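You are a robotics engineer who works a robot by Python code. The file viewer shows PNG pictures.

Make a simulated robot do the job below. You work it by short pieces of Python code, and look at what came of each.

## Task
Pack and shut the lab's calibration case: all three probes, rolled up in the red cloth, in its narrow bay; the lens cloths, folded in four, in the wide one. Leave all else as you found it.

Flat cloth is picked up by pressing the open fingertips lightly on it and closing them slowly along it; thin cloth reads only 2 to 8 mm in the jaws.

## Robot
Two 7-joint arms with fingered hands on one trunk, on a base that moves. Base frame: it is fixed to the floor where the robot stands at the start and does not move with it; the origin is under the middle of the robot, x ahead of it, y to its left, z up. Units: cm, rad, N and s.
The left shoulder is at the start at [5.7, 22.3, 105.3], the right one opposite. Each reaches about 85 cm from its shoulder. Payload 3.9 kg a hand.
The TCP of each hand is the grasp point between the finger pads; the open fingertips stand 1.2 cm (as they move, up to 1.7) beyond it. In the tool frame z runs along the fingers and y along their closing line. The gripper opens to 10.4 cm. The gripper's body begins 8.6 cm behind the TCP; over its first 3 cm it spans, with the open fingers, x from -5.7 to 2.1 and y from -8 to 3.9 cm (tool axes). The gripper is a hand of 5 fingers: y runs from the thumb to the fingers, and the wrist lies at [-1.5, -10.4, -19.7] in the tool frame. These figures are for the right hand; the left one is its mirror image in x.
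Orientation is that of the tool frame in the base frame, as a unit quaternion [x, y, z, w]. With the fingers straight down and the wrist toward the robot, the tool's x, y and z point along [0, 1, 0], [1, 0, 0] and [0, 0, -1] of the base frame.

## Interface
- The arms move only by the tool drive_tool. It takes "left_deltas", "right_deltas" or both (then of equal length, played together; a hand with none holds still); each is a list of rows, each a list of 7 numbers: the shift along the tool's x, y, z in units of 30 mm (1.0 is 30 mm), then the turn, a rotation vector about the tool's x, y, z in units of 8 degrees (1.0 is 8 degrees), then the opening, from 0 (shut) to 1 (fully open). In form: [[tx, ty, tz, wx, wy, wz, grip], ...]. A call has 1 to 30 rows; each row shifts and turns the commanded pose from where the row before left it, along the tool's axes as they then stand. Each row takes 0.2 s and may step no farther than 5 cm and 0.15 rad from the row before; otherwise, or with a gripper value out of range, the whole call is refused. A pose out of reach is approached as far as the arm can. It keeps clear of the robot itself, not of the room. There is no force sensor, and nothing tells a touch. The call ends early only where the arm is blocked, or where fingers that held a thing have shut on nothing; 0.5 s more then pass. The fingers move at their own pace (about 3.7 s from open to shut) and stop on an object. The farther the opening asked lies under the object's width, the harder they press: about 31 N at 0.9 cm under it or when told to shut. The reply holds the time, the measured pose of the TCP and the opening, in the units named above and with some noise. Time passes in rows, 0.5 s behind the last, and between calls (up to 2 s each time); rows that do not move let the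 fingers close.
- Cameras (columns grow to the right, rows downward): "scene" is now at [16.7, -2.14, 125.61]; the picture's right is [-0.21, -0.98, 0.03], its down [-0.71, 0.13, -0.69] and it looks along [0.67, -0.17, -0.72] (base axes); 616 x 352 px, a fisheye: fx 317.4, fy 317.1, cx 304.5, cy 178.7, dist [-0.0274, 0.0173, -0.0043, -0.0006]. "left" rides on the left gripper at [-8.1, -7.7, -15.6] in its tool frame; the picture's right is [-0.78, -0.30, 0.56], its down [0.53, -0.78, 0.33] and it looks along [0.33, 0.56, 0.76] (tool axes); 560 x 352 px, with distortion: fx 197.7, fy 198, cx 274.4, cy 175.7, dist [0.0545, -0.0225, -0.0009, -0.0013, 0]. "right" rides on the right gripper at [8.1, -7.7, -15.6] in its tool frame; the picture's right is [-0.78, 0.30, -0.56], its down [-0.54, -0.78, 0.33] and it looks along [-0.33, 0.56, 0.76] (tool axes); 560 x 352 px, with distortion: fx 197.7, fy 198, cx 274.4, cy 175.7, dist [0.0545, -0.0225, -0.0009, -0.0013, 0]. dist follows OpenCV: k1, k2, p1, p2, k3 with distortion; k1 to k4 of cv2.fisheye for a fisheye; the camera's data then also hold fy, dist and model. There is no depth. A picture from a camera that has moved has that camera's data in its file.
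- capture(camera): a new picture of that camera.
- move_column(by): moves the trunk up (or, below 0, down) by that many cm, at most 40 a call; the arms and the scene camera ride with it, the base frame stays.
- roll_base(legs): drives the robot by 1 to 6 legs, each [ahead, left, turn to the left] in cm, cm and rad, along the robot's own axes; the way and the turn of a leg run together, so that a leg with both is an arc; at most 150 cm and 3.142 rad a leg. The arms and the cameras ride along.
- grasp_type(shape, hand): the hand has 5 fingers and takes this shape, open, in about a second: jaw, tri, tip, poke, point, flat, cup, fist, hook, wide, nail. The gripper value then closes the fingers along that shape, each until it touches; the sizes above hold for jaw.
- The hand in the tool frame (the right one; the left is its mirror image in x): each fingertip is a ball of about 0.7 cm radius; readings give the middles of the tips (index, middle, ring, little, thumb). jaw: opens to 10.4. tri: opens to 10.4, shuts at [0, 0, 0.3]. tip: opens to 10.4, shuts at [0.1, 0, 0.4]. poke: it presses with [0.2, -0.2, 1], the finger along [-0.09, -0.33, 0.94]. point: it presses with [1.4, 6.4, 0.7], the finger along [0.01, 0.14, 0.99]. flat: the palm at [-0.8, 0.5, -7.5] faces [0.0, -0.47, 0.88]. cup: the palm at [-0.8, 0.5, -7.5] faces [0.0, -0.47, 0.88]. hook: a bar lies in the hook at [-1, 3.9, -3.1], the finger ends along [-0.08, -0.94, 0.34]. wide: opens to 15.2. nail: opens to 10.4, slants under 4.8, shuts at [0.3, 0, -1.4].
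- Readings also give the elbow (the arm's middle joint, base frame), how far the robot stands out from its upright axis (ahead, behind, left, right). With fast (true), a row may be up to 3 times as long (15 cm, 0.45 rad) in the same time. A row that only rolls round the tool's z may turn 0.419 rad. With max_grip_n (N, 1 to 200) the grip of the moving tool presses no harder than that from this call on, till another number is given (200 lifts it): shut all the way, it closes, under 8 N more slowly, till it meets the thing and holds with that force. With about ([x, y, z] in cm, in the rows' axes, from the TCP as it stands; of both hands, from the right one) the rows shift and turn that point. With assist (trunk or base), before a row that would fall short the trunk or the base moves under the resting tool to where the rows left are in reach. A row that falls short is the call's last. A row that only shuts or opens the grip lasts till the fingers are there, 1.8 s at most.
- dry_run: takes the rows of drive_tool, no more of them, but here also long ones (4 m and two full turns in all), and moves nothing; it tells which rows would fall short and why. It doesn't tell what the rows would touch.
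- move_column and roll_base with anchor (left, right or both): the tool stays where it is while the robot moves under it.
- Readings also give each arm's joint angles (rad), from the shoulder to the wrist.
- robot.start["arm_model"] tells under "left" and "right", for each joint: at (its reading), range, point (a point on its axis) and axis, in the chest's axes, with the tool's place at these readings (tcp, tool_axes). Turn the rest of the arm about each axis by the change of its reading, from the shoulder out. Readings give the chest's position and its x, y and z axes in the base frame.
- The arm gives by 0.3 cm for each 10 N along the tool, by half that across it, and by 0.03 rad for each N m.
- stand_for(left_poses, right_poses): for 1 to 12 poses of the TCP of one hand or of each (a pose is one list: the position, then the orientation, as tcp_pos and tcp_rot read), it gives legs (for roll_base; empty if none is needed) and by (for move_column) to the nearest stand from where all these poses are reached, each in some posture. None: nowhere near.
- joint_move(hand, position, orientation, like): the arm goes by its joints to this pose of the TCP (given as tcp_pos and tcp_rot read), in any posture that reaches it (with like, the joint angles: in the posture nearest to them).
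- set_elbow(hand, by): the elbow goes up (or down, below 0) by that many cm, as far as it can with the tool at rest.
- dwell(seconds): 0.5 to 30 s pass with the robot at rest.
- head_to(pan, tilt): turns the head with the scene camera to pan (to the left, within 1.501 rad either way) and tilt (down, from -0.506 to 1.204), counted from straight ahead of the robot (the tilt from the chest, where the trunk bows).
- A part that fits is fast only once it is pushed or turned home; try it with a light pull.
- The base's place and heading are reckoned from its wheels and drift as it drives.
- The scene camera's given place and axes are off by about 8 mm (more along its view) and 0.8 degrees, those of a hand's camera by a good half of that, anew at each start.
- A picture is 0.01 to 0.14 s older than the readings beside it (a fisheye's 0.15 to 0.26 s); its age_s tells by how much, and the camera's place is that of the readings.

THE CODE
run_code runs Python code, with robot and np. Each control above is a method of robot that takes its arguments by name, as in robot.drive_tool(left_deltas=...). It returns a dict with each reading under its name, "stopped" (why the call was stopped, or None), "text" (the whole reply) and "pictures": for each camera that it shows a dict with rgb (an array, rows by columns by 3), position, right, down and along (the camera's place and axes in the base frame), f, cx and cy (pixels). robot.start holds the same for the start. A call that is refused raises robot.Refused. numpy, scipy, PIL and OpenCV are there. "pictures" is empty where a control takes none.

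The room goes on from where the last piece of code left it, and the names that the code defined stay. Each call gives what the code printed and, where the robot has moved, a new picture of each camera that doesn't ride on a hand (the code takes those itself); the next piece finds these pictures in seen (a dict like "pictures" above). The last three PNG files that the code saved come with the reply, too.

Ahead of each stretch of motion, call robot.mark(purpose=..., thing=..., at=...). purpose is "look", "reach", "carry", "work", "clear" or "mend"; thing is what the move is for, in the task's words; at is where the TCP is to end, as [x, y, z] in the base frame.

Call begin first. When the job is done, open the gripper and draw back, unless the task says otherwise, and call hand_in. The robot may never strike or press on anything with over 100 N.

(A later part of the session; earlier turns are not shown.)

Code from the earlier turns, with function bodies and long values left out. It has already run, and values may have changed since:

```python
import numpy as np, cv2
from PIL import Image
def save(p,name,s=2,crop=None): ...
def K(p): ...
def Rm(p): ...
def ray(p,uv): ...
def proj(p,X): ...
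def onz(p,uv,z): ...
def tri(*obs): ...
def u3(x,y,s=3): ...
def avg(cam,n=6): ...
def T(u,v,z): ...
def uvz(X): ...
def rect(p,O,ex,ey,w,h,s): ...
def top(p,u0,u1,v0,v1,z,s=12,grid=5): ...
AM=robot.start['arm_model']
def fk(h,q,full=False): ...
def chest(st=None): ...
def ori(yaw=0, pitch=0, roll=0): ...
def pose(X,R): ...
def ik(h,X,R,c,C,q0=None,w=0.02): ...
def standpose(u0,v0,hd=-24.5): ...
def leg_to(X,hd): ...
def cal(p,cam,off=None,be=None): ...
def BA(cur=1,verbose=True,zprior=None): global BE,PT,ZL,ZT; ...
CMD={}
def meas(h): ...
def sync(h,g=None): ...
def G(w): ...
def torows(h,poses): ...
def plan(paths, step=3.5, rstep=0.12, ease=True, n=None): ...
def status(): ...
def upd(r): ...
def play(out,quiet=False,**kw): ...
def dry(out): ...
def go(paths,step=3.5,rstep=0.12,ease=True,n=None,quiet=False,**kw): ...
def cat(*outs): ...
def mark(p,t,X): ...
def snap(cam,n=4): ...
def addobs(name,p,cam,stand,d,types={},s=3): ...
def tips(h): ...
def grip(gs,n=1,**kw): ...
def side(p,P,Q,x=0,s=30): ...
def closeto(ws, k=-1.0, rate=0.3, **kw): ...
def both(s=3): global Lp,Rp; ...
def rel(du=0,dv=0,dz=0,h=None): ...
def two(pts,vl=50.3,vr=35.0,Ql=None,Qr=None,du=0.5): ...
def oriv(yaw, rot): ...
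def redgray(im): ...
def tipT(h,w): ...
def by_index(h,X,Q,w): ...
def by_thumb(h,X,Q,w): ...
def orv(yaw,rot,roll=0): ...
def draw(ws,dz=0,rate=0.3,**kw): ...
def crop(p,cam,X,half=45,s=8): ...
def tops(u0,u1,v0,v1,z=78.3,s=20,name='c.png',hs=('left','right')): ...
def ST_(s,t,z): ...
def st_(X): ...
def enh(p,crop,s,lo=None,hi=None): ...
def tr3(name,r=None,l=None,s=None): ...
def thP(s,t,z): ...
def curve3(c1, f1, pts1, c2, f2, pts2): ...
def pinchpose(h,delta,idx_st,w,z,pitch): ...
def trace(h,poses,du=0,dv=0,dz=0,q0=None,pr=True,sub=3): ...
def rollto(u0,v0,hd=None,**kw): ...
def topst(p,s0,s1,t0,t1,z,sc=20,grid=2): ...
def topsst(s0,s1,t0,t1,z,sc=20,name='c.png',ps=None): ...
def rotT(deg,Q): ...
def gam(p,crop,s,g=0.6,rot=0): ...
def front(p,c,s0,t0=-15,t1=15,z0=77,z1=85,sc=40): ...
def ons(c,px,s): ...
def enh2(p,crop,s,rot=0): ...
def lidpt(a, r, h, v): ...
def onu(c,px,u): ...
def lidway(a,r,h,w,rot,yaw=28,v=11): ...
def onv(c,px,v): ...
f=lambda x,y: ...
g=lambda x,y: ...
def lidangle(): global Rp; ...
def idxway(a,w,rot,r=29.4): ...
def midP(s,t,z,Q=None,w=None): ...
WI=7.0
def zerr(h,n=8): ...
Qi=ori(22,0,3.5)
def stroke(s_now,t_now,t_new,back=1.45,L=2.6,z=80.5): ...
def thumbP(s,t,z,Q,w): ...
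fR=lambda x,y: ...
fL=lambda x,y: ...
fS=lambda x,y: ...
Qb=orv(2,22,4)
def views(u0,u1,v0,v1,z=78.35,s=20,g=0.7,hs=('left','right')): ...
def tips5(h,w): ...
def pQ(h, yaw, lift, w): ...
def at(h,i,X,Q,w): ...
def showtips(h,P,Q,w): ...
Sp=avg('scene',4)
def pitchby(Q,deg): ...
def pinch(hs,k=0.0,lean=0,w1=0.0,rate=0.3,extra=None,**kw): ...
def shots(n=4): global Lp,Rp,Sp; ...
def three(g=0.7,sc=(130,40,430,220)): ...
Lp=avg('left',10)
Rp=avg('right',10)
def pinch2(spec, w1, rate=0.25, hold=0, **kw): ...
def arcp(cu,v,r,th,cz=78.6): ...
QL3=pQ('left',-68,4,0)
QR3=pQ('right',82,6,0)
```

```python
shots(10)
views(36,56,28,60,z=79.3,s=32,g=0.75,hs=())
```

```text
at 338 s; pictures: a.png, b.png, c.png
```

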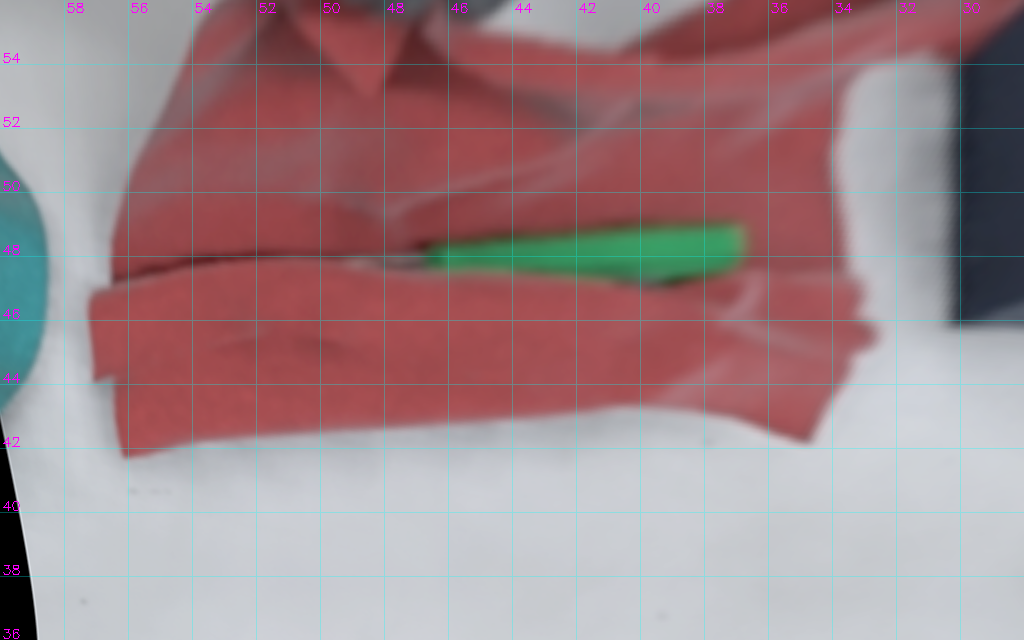

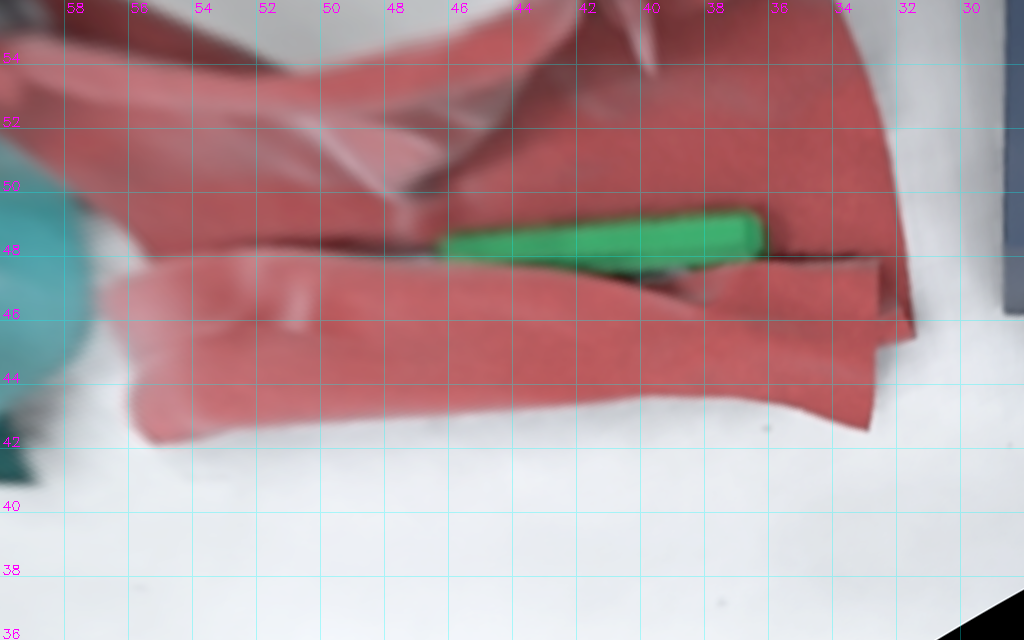

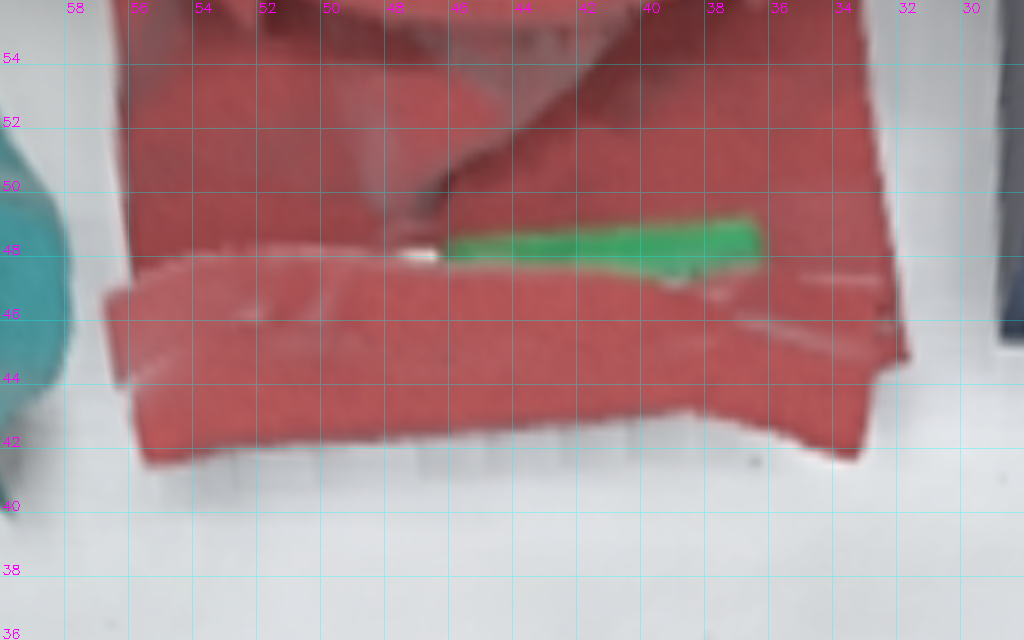

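```python
QL4=pitchby(pQ('left',-72,-3,0),14);QR4=pQ('right',82,0,0)
mark('mend','red cloth: lay the outer flap open',T(60.8,37.3,79.8))
go({'left':[(arcp(48.5,49.8,10.2,130),pitchby(pQ('left',-70,0,0),6),None),(arcp(48.5,50.0,10.7,160),QL4,None),(T(59.4,50.2,79.7),QL4,None)],
    'right':[(arcp(50.3,37.6,10.0,130),QR4,None),(arcp(50.3,37.8,10.4,160),QR4,None),(T(60.8,38.0,79.8),QR4,None)]},step=1.5)
shots();
Image.fromarray(gam(Lp,(200,60,500,340),4,0.7)).save('a.png');Image.fromarray(gam(Rp,(60,60,360,340),4,0.7)).save('b.png');Image.fromarray(gam(Sp,(170,50,380,190),6,0.7)).save('c.png')
```

```text
left at [59.3  50.04 79.78] err [-0.1  -0.16  0.08] rot [-0.1 -0.1  0.2] w 0.16 q [ 1.28  0.7  -1.1   1.32  1.93 -0.98 -0.9 ] elb [29. 80. 94.]
right at [60.9  38.02 79.91] err [0.1  0.02 0.11] rot [-0.1 -0.1 -0.1] w 0.0 q [ 1.47  0.28 -1.24  1.03  1.74 -1.12 -0.85] elb [36.  8. 97.]
chest [  1.4   38.1  105.82] clock 340.9
at 341 s; pictures: scene, a.png, b.png, c.png
```

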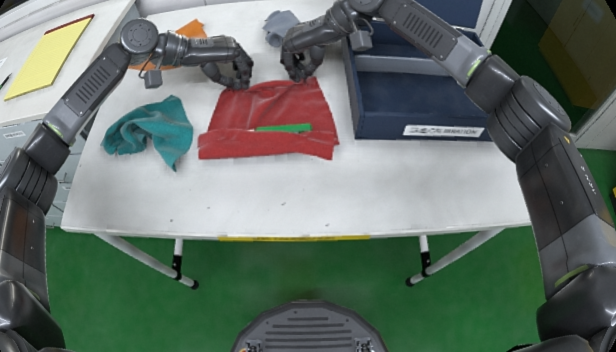

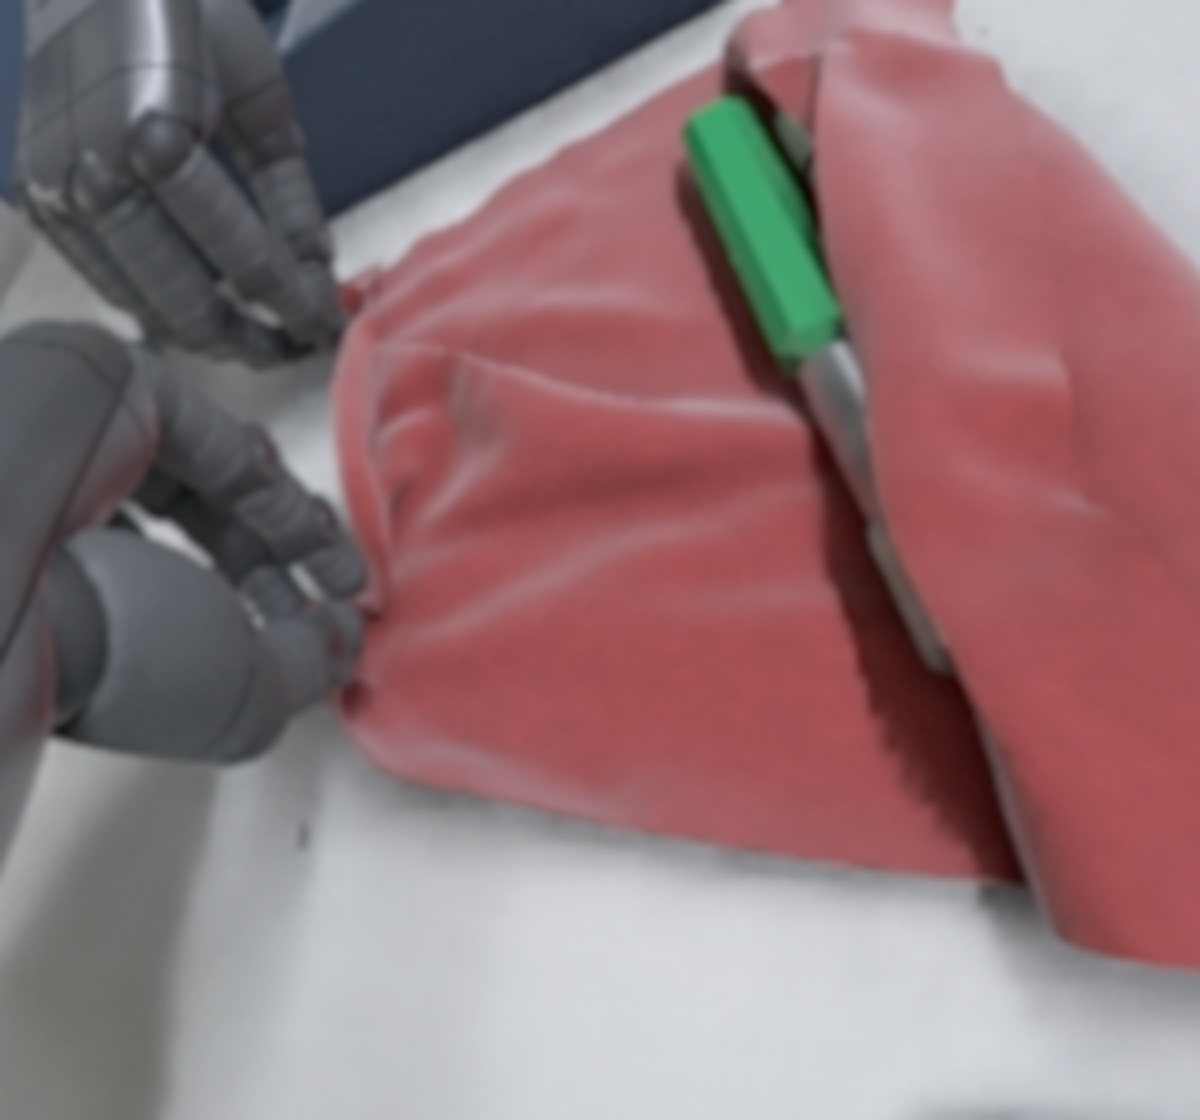

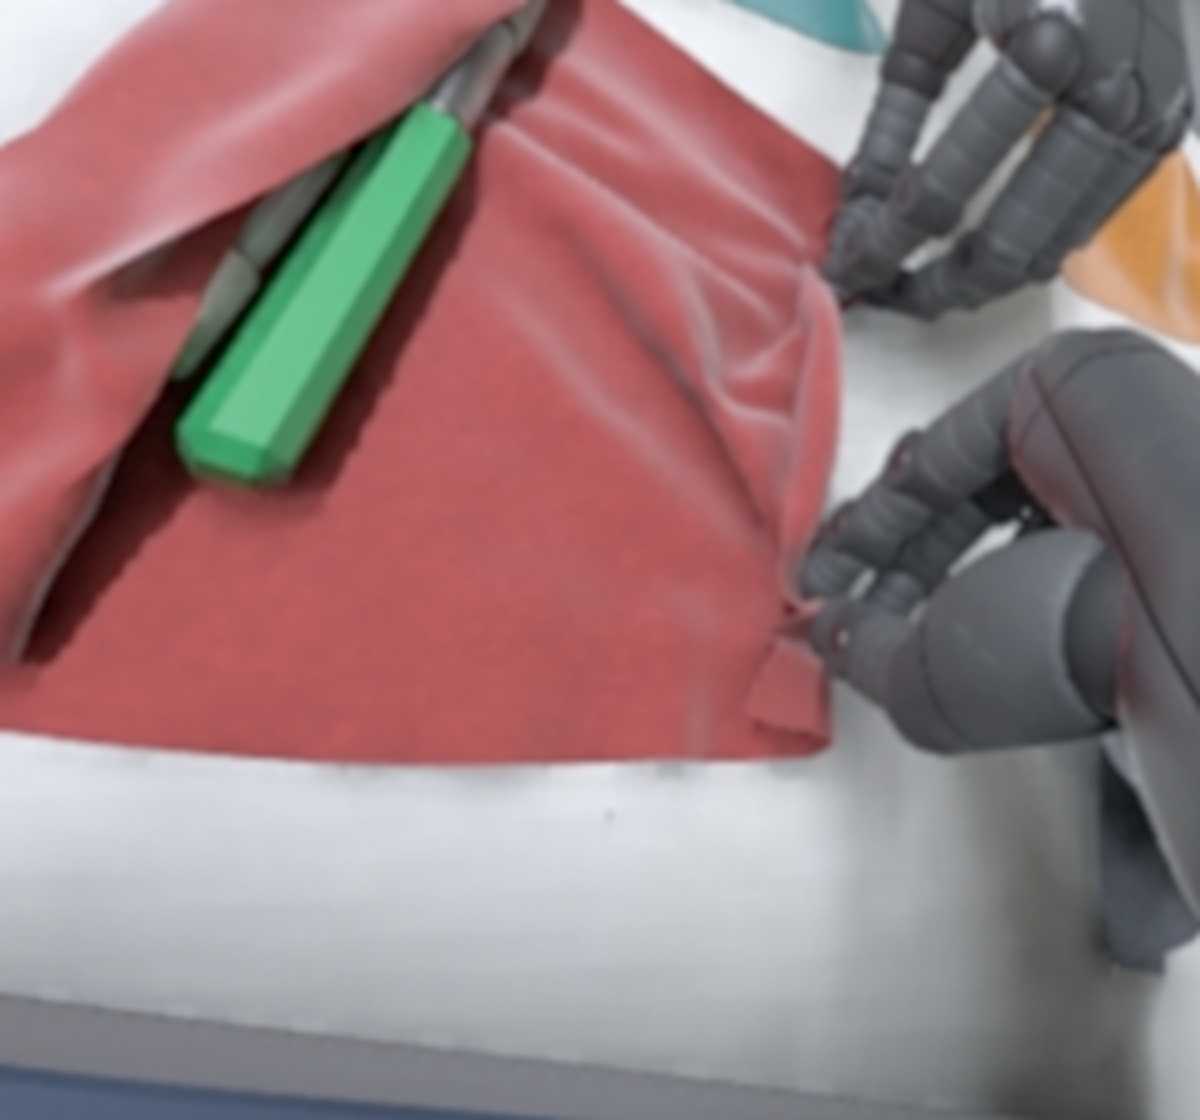

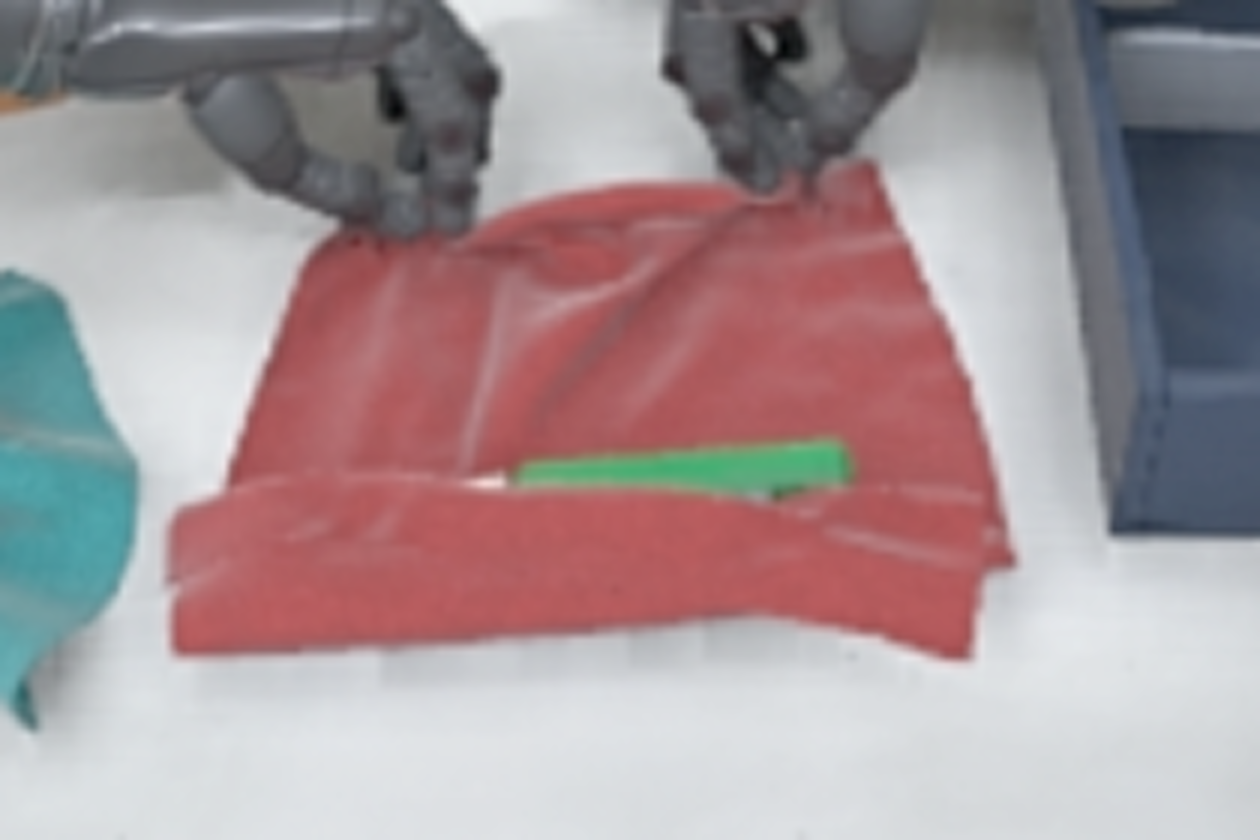

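```python
shots(10)
Image.fromarray(gam(Rp,(0,10,230,260),5,0.7)).save('a.png');Image.fromarray(gam(Lp,(340,20,560,340),4,0.7)).save('b.png')
Image.fromarray(np.hstack([gam(Sp,(280,112,350,168),10,0.7),gam(Sp,(190,115,260,171),10,0.7)])).save('c.png')
```

```text
at 341 s; pictures: a.png, b.png, c.png
```

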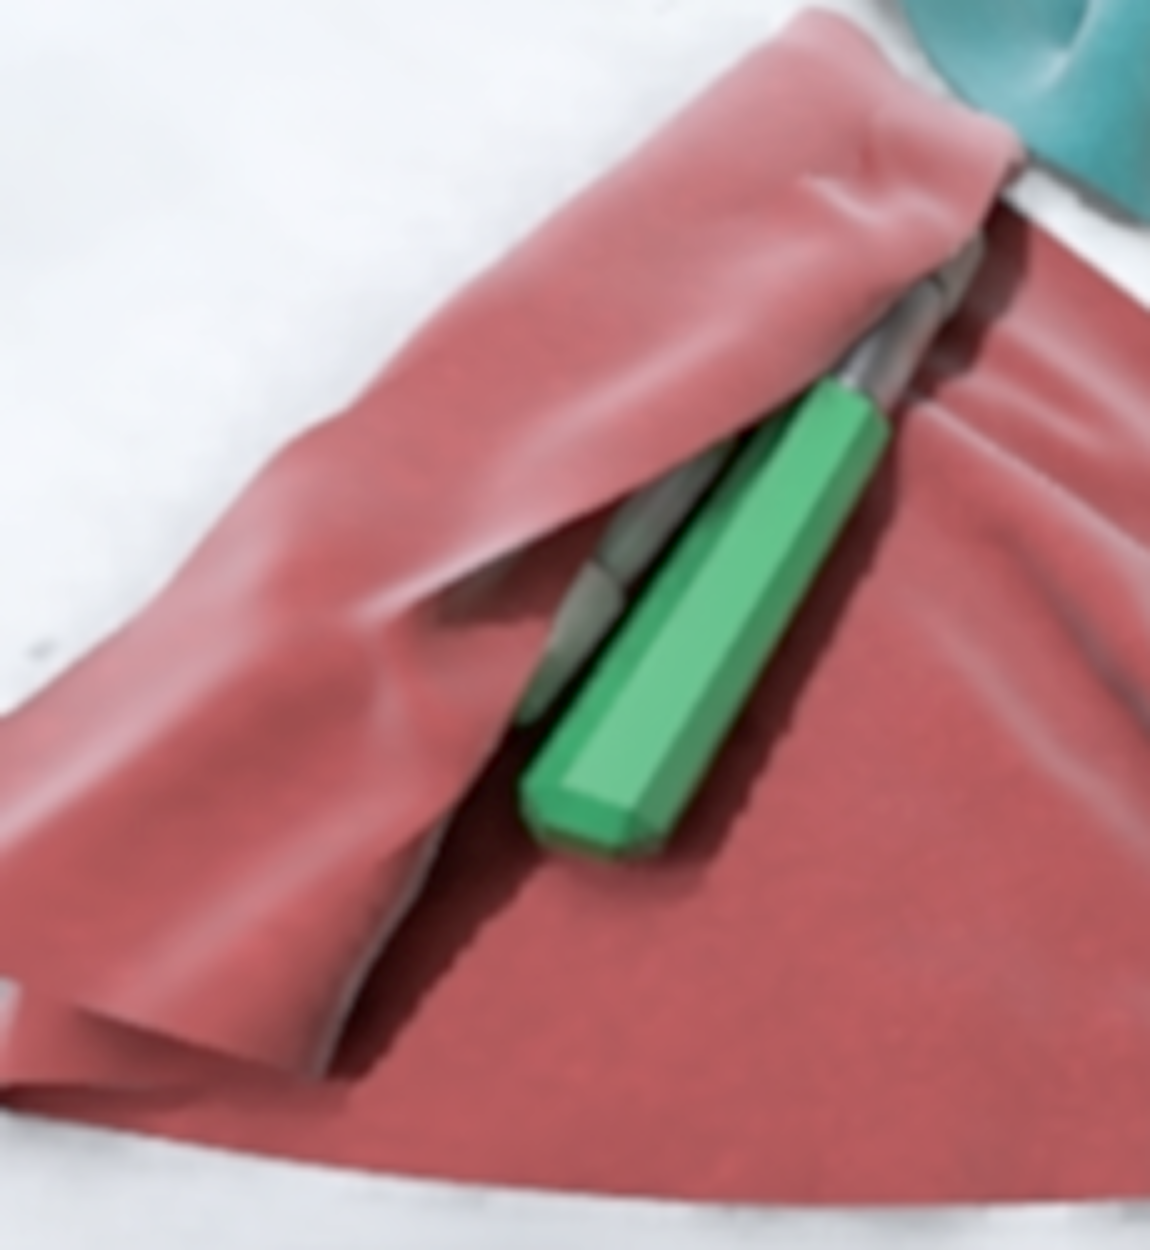

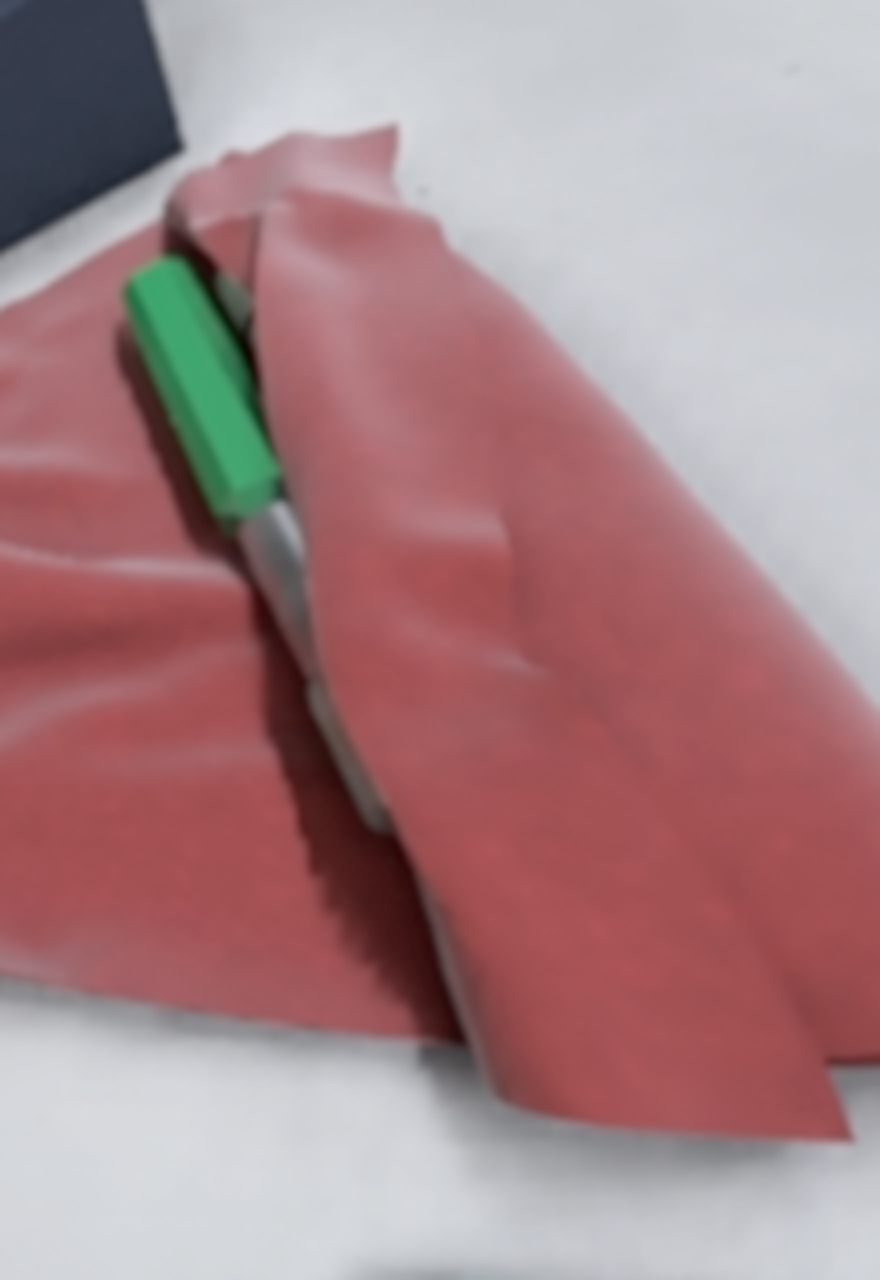

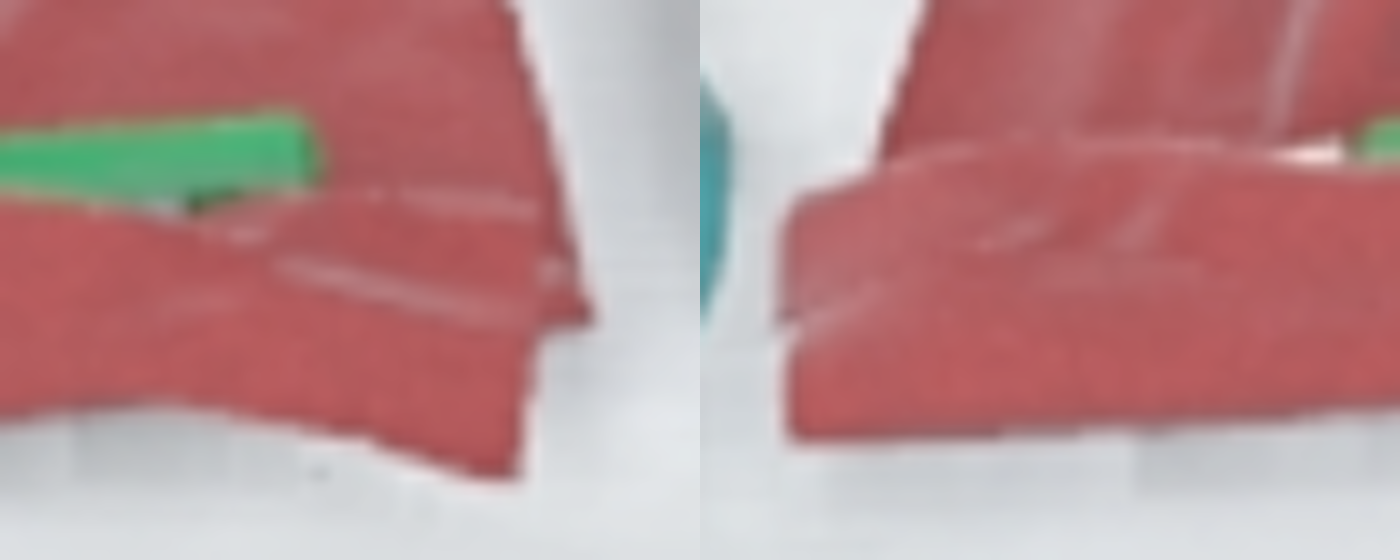

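```python
views(38,64,28,60,z=80.2,s=30,g=0.75,hs=())
print(WI, uvz(Qi.T).round(2), uvz(Qb.T).round(2))
```

```text
7.0 [[-0.37  0.93  0.06]
 [ 0.93  0.37  0.  ]
 [-0.02  0.06 -1.  ]] [[-0.06  1.    0.05]
 [ 0.93  0.03  0.37]
 [ 0.37  0.07 -0.93]]
at 341 s; pictures: a.png, b.png, c.png
```

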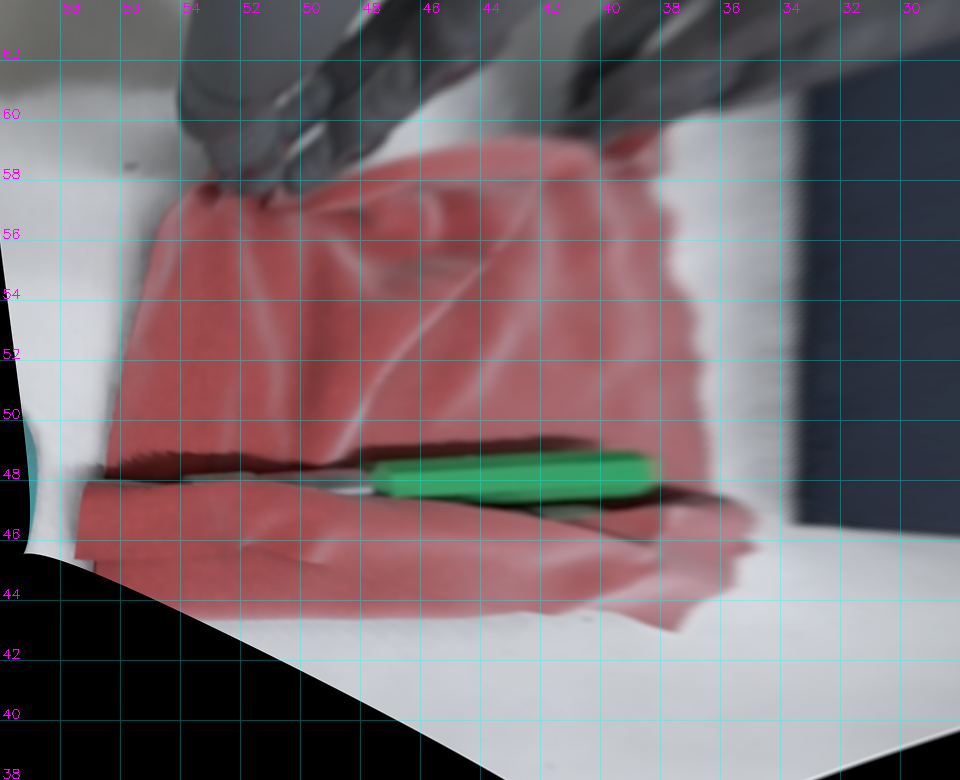

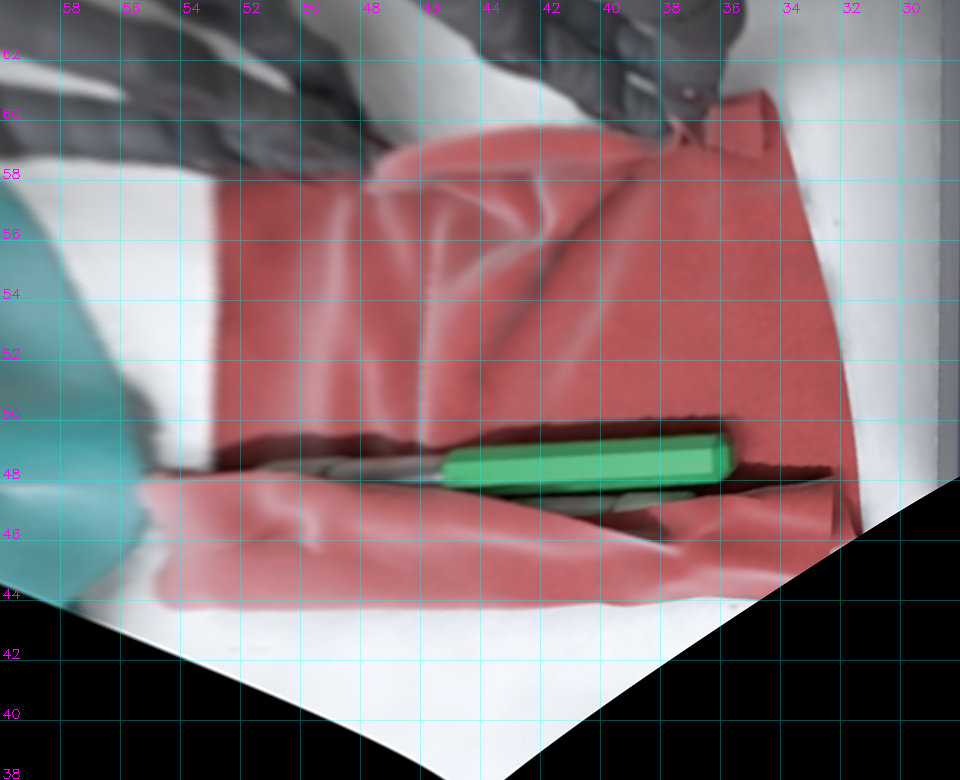

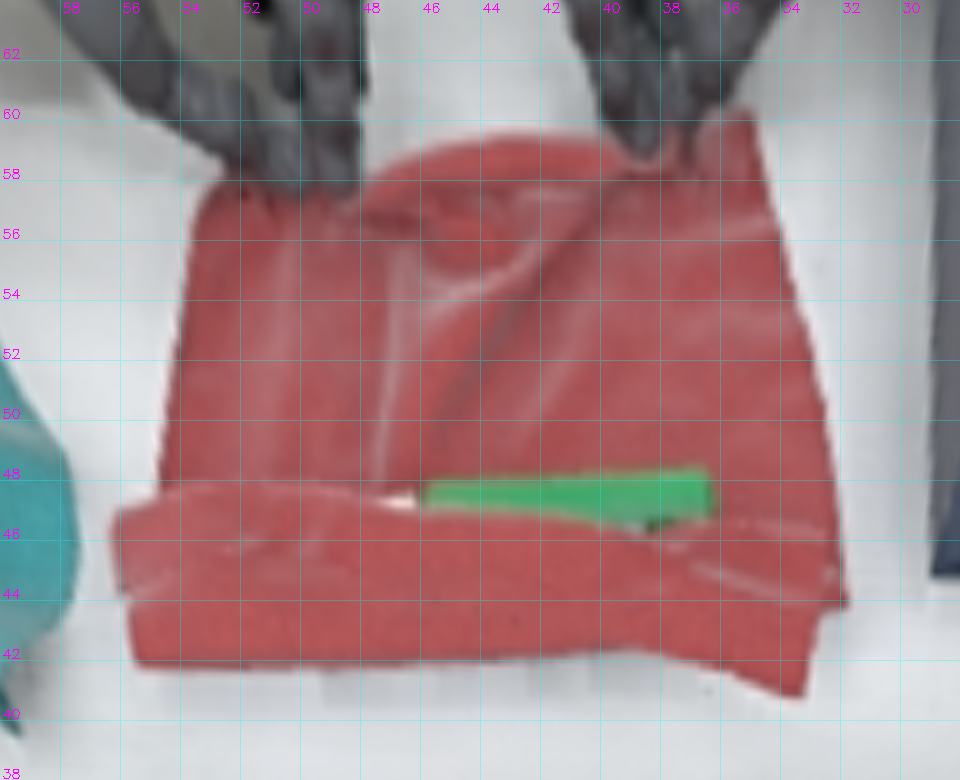

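```python
WB=10.3;QB=ori(6,-7,5)
def mid(u,v,z,Q=None,w=None): return at('right',1,T(u,v,z),QB if Q is None else Q,WB if w is None else w)
c_now,C_now=chest()
print(np.array(AM['right']['range']).round(2).tolist())
print(trace('right',[(CMD['right'][0],CMD['right'][1]),(T(58,37,85),ori(65,0,0)),(T(46,39,86),ori(30,-4,3)),(mid(41.3,41.6,82),QB),(mid(41.3,41.6,79.25),QB),(mid(54,42.5,79.1),QB)]))
showtips('right',mid(41.3,41.6,79.25),QB,WB)
```

```text
[[-1.15, 2.97], [-0.4, 2.57], [-2.57, 2.57], [0.03, 2.51], [-2.86, 2.86], [-2.01, 2.01], [-3.0, 3.0]]
   right [61. 38. 80.] [ 1.46  0.28 -1.24  1.02  1.74 -1.13 -0.86] err 0.00
   right [58. 37. 85.] [ 1.57  0.41 -1.31  1.38  1.52 -1.09 -0.24] err 0.00
   right [46. 39. 86.] [ 1.58  0.46 -1.36  1.97  1.05 -1.38  0.98] err 0.00
   right [35. 42. 83.] [ 1.5   0.24 -1.43  2.21  0.89 -1.8   1.74] err 0.00
   right [35. 42. 80.] [ 1.46  0.26 -1.49  2.2   0.82 -1.76  1.74] err 0.00
   right [48. 43. 80.] [ 1.5   0.26 -1.44  1.79  0.86 -1.51  1.41] err 0.00
(np.float64(0.0), np.float64(0.2))
right [35.45 42.05 80.46] [[41.1, 43.3, 79.4], [41.3, 41.6, 79.2], [41.5, 39.9, 79.4], [42.1, 38.4, 80.5], [29.6, 41.5, 80.9]]
at 341 s; pictures: none, as the robot has not moved
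```

```python
QB=ori(6,-7,4)
mark('mend','red cloth: smooth the inner hem forward',mid(41.2,41.6,79.4))
p=CMD['right'][0]
go({'right':[(p+T(0.2,-0.6,0.1),None,G(2.0))]},n=4,ease=False,quiet=True)
go({'right':[(T(60.5,37,83.5),ori(74,0,0),G(4.2)),(T(48,39,86),ori(32,-4,2),G(8)),(mid(41.6,41.4,82.6),QB,G(WB)),(mid(41.0,41.6,79.9),QB,G(WB))]},step=2.6)
print(uvz(tips('right')).round(2))
shots()
Image.fromarray(gam(Rp,(120,60,400,300),4,0.7)).save('a.png');Image.fromarray(gam(Lp,(260,20,560,340),3.5,0.7)).save('b.png');Image.fromarray(gam(Sp,(170,50,380,190),5,0.7)).save('c.png')
```

```text
left at [59.3  50.05 79.79] err [-0.1  -0.15  0.09] rot [-0.  -0.   0.2] w 0.16 q [ 1.28  0.69 -1.1   1.32  1.93 -0.98 -0.9 ] elb [29. 80. 94.]
right at [35.24 42.09 81.19] err [0.09 0.03 0.1 ] rot [-0.  -0.1  0.1] w 9.8 q [ 1.59  0.24 -1.56  2.21  0.91 -1.71  1.82] elb [ 37.   9. 100.]
chest [  1.35  38.13 105.75] clock 346.1
[[40.65 43.27 80.13]
 [41.11 41.67 80.01]
 [41.33 39.95 80.21]
 [41.27 38.34 82.  ]
 [29.41 41.54 81.7 ]]
at 346 s; pictures: scene, a.png, b.png, c.png
```

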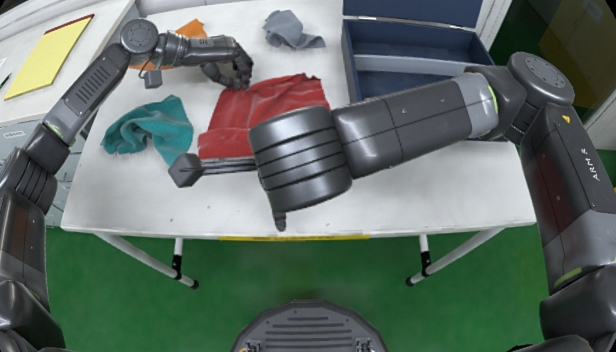

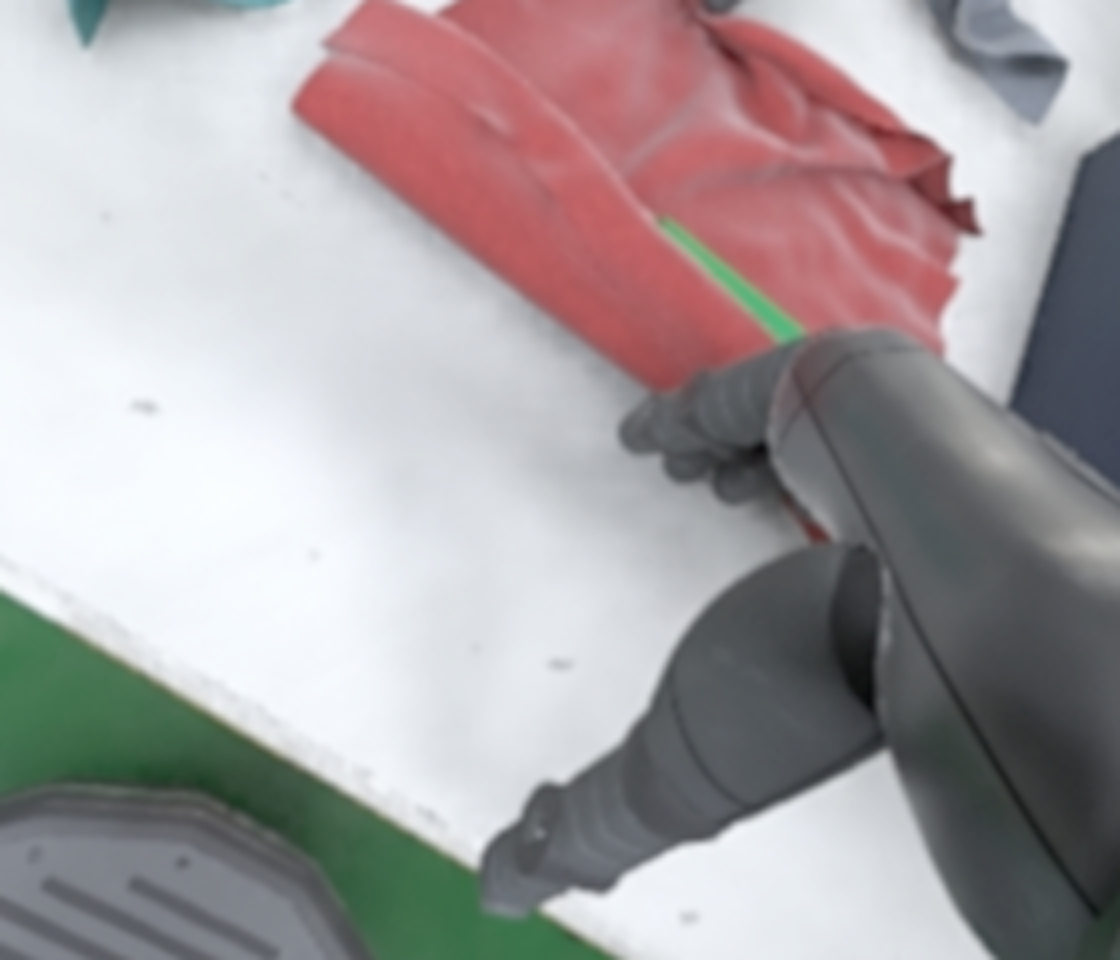

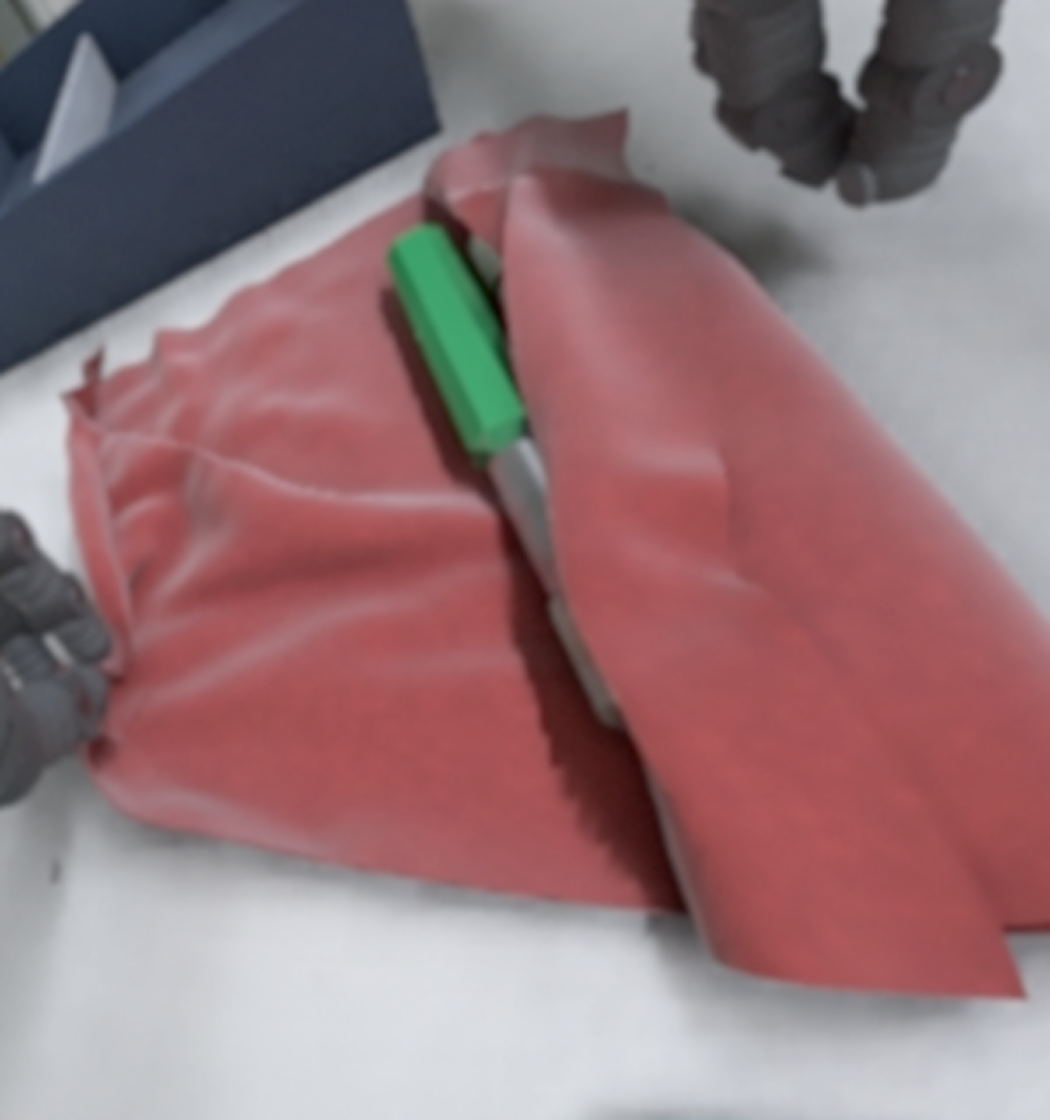

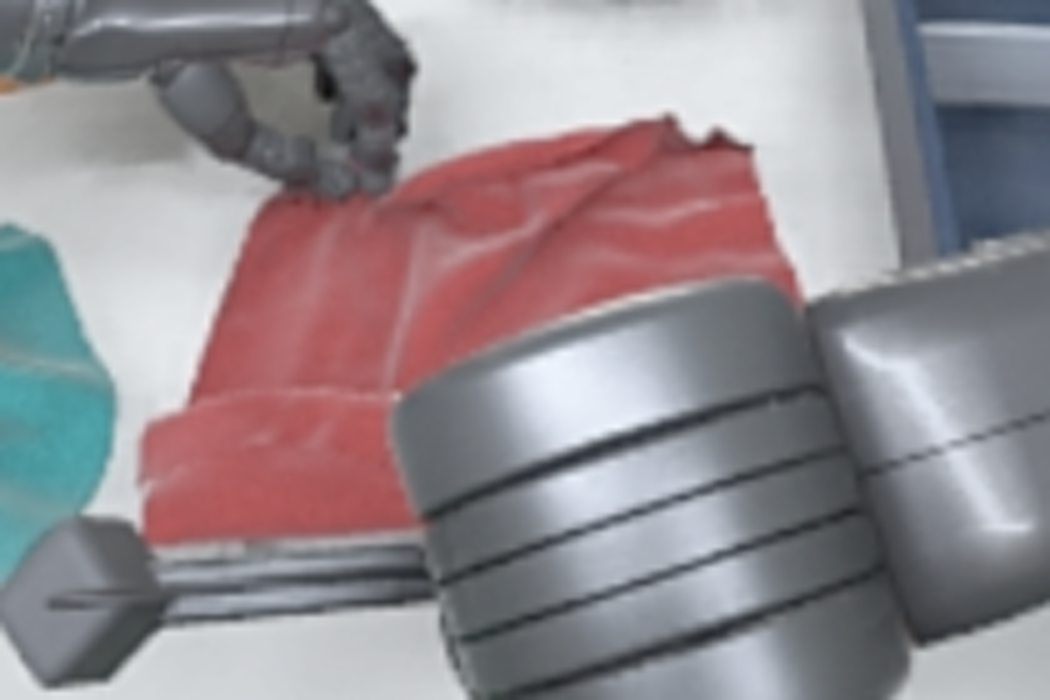

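```python
QB=ori(0,-7,3.5)
pts=[(42.2,79.45),(43.1,79.6),(43.6,80.1),(44.3,80.5),(45.1,80.6),(46.6,80.5),(48.2,80.6)]
mark('mend','red cloth: smooth the inner hem forward',mid(54,41.8,79.0))
go({'right':[(mid(u,41.7,z),QB,None) for u,z in pts]},step=0.6,ease=False)
print(uvz(tips('right')).round(2))
def look2():
    shots()
    Image.fromarray(gam(Rp,(120,60,400,300),4,0.7)).save('a.png');Image.fromarray(gam(Lp,(260,20,560,340),3.5,0.7)).save('b.png');Image.fromarray(gam(Sp,(170,50,380,190),5,0.7)).save('c.png')
look2()
```

```text
left at [59.3  50.05 79.79] err [-0.1  -0.15  0.09] rot [-0.  -0.   0.2] w 0.16 q [ 1.28  0.69 -1.1   1.32  1.93 -0.98 -0.9 ] elb [29. 80. 94.]
right at [42.57 42.81 81.91] err [0.14 0.03 0.13] rot [ 0.   0.2 -0.1] w 9.8 q [ 1.61  0.23 -1.53  1.96  0.94 -1.65  1.71] elb [ 37.  10. 101.]
chest [  1.35  38.13 105.79] clock 349.3
[[48.07 43.38 80.82]
 [48.35 41.74 80.71]
 [48.27 39.97 80.91]
 [48.17 38.44 82.73]
 [36.72 42.89 82.45]]
at 349 s; pictures: scene, a.png, b.png, c.png
```

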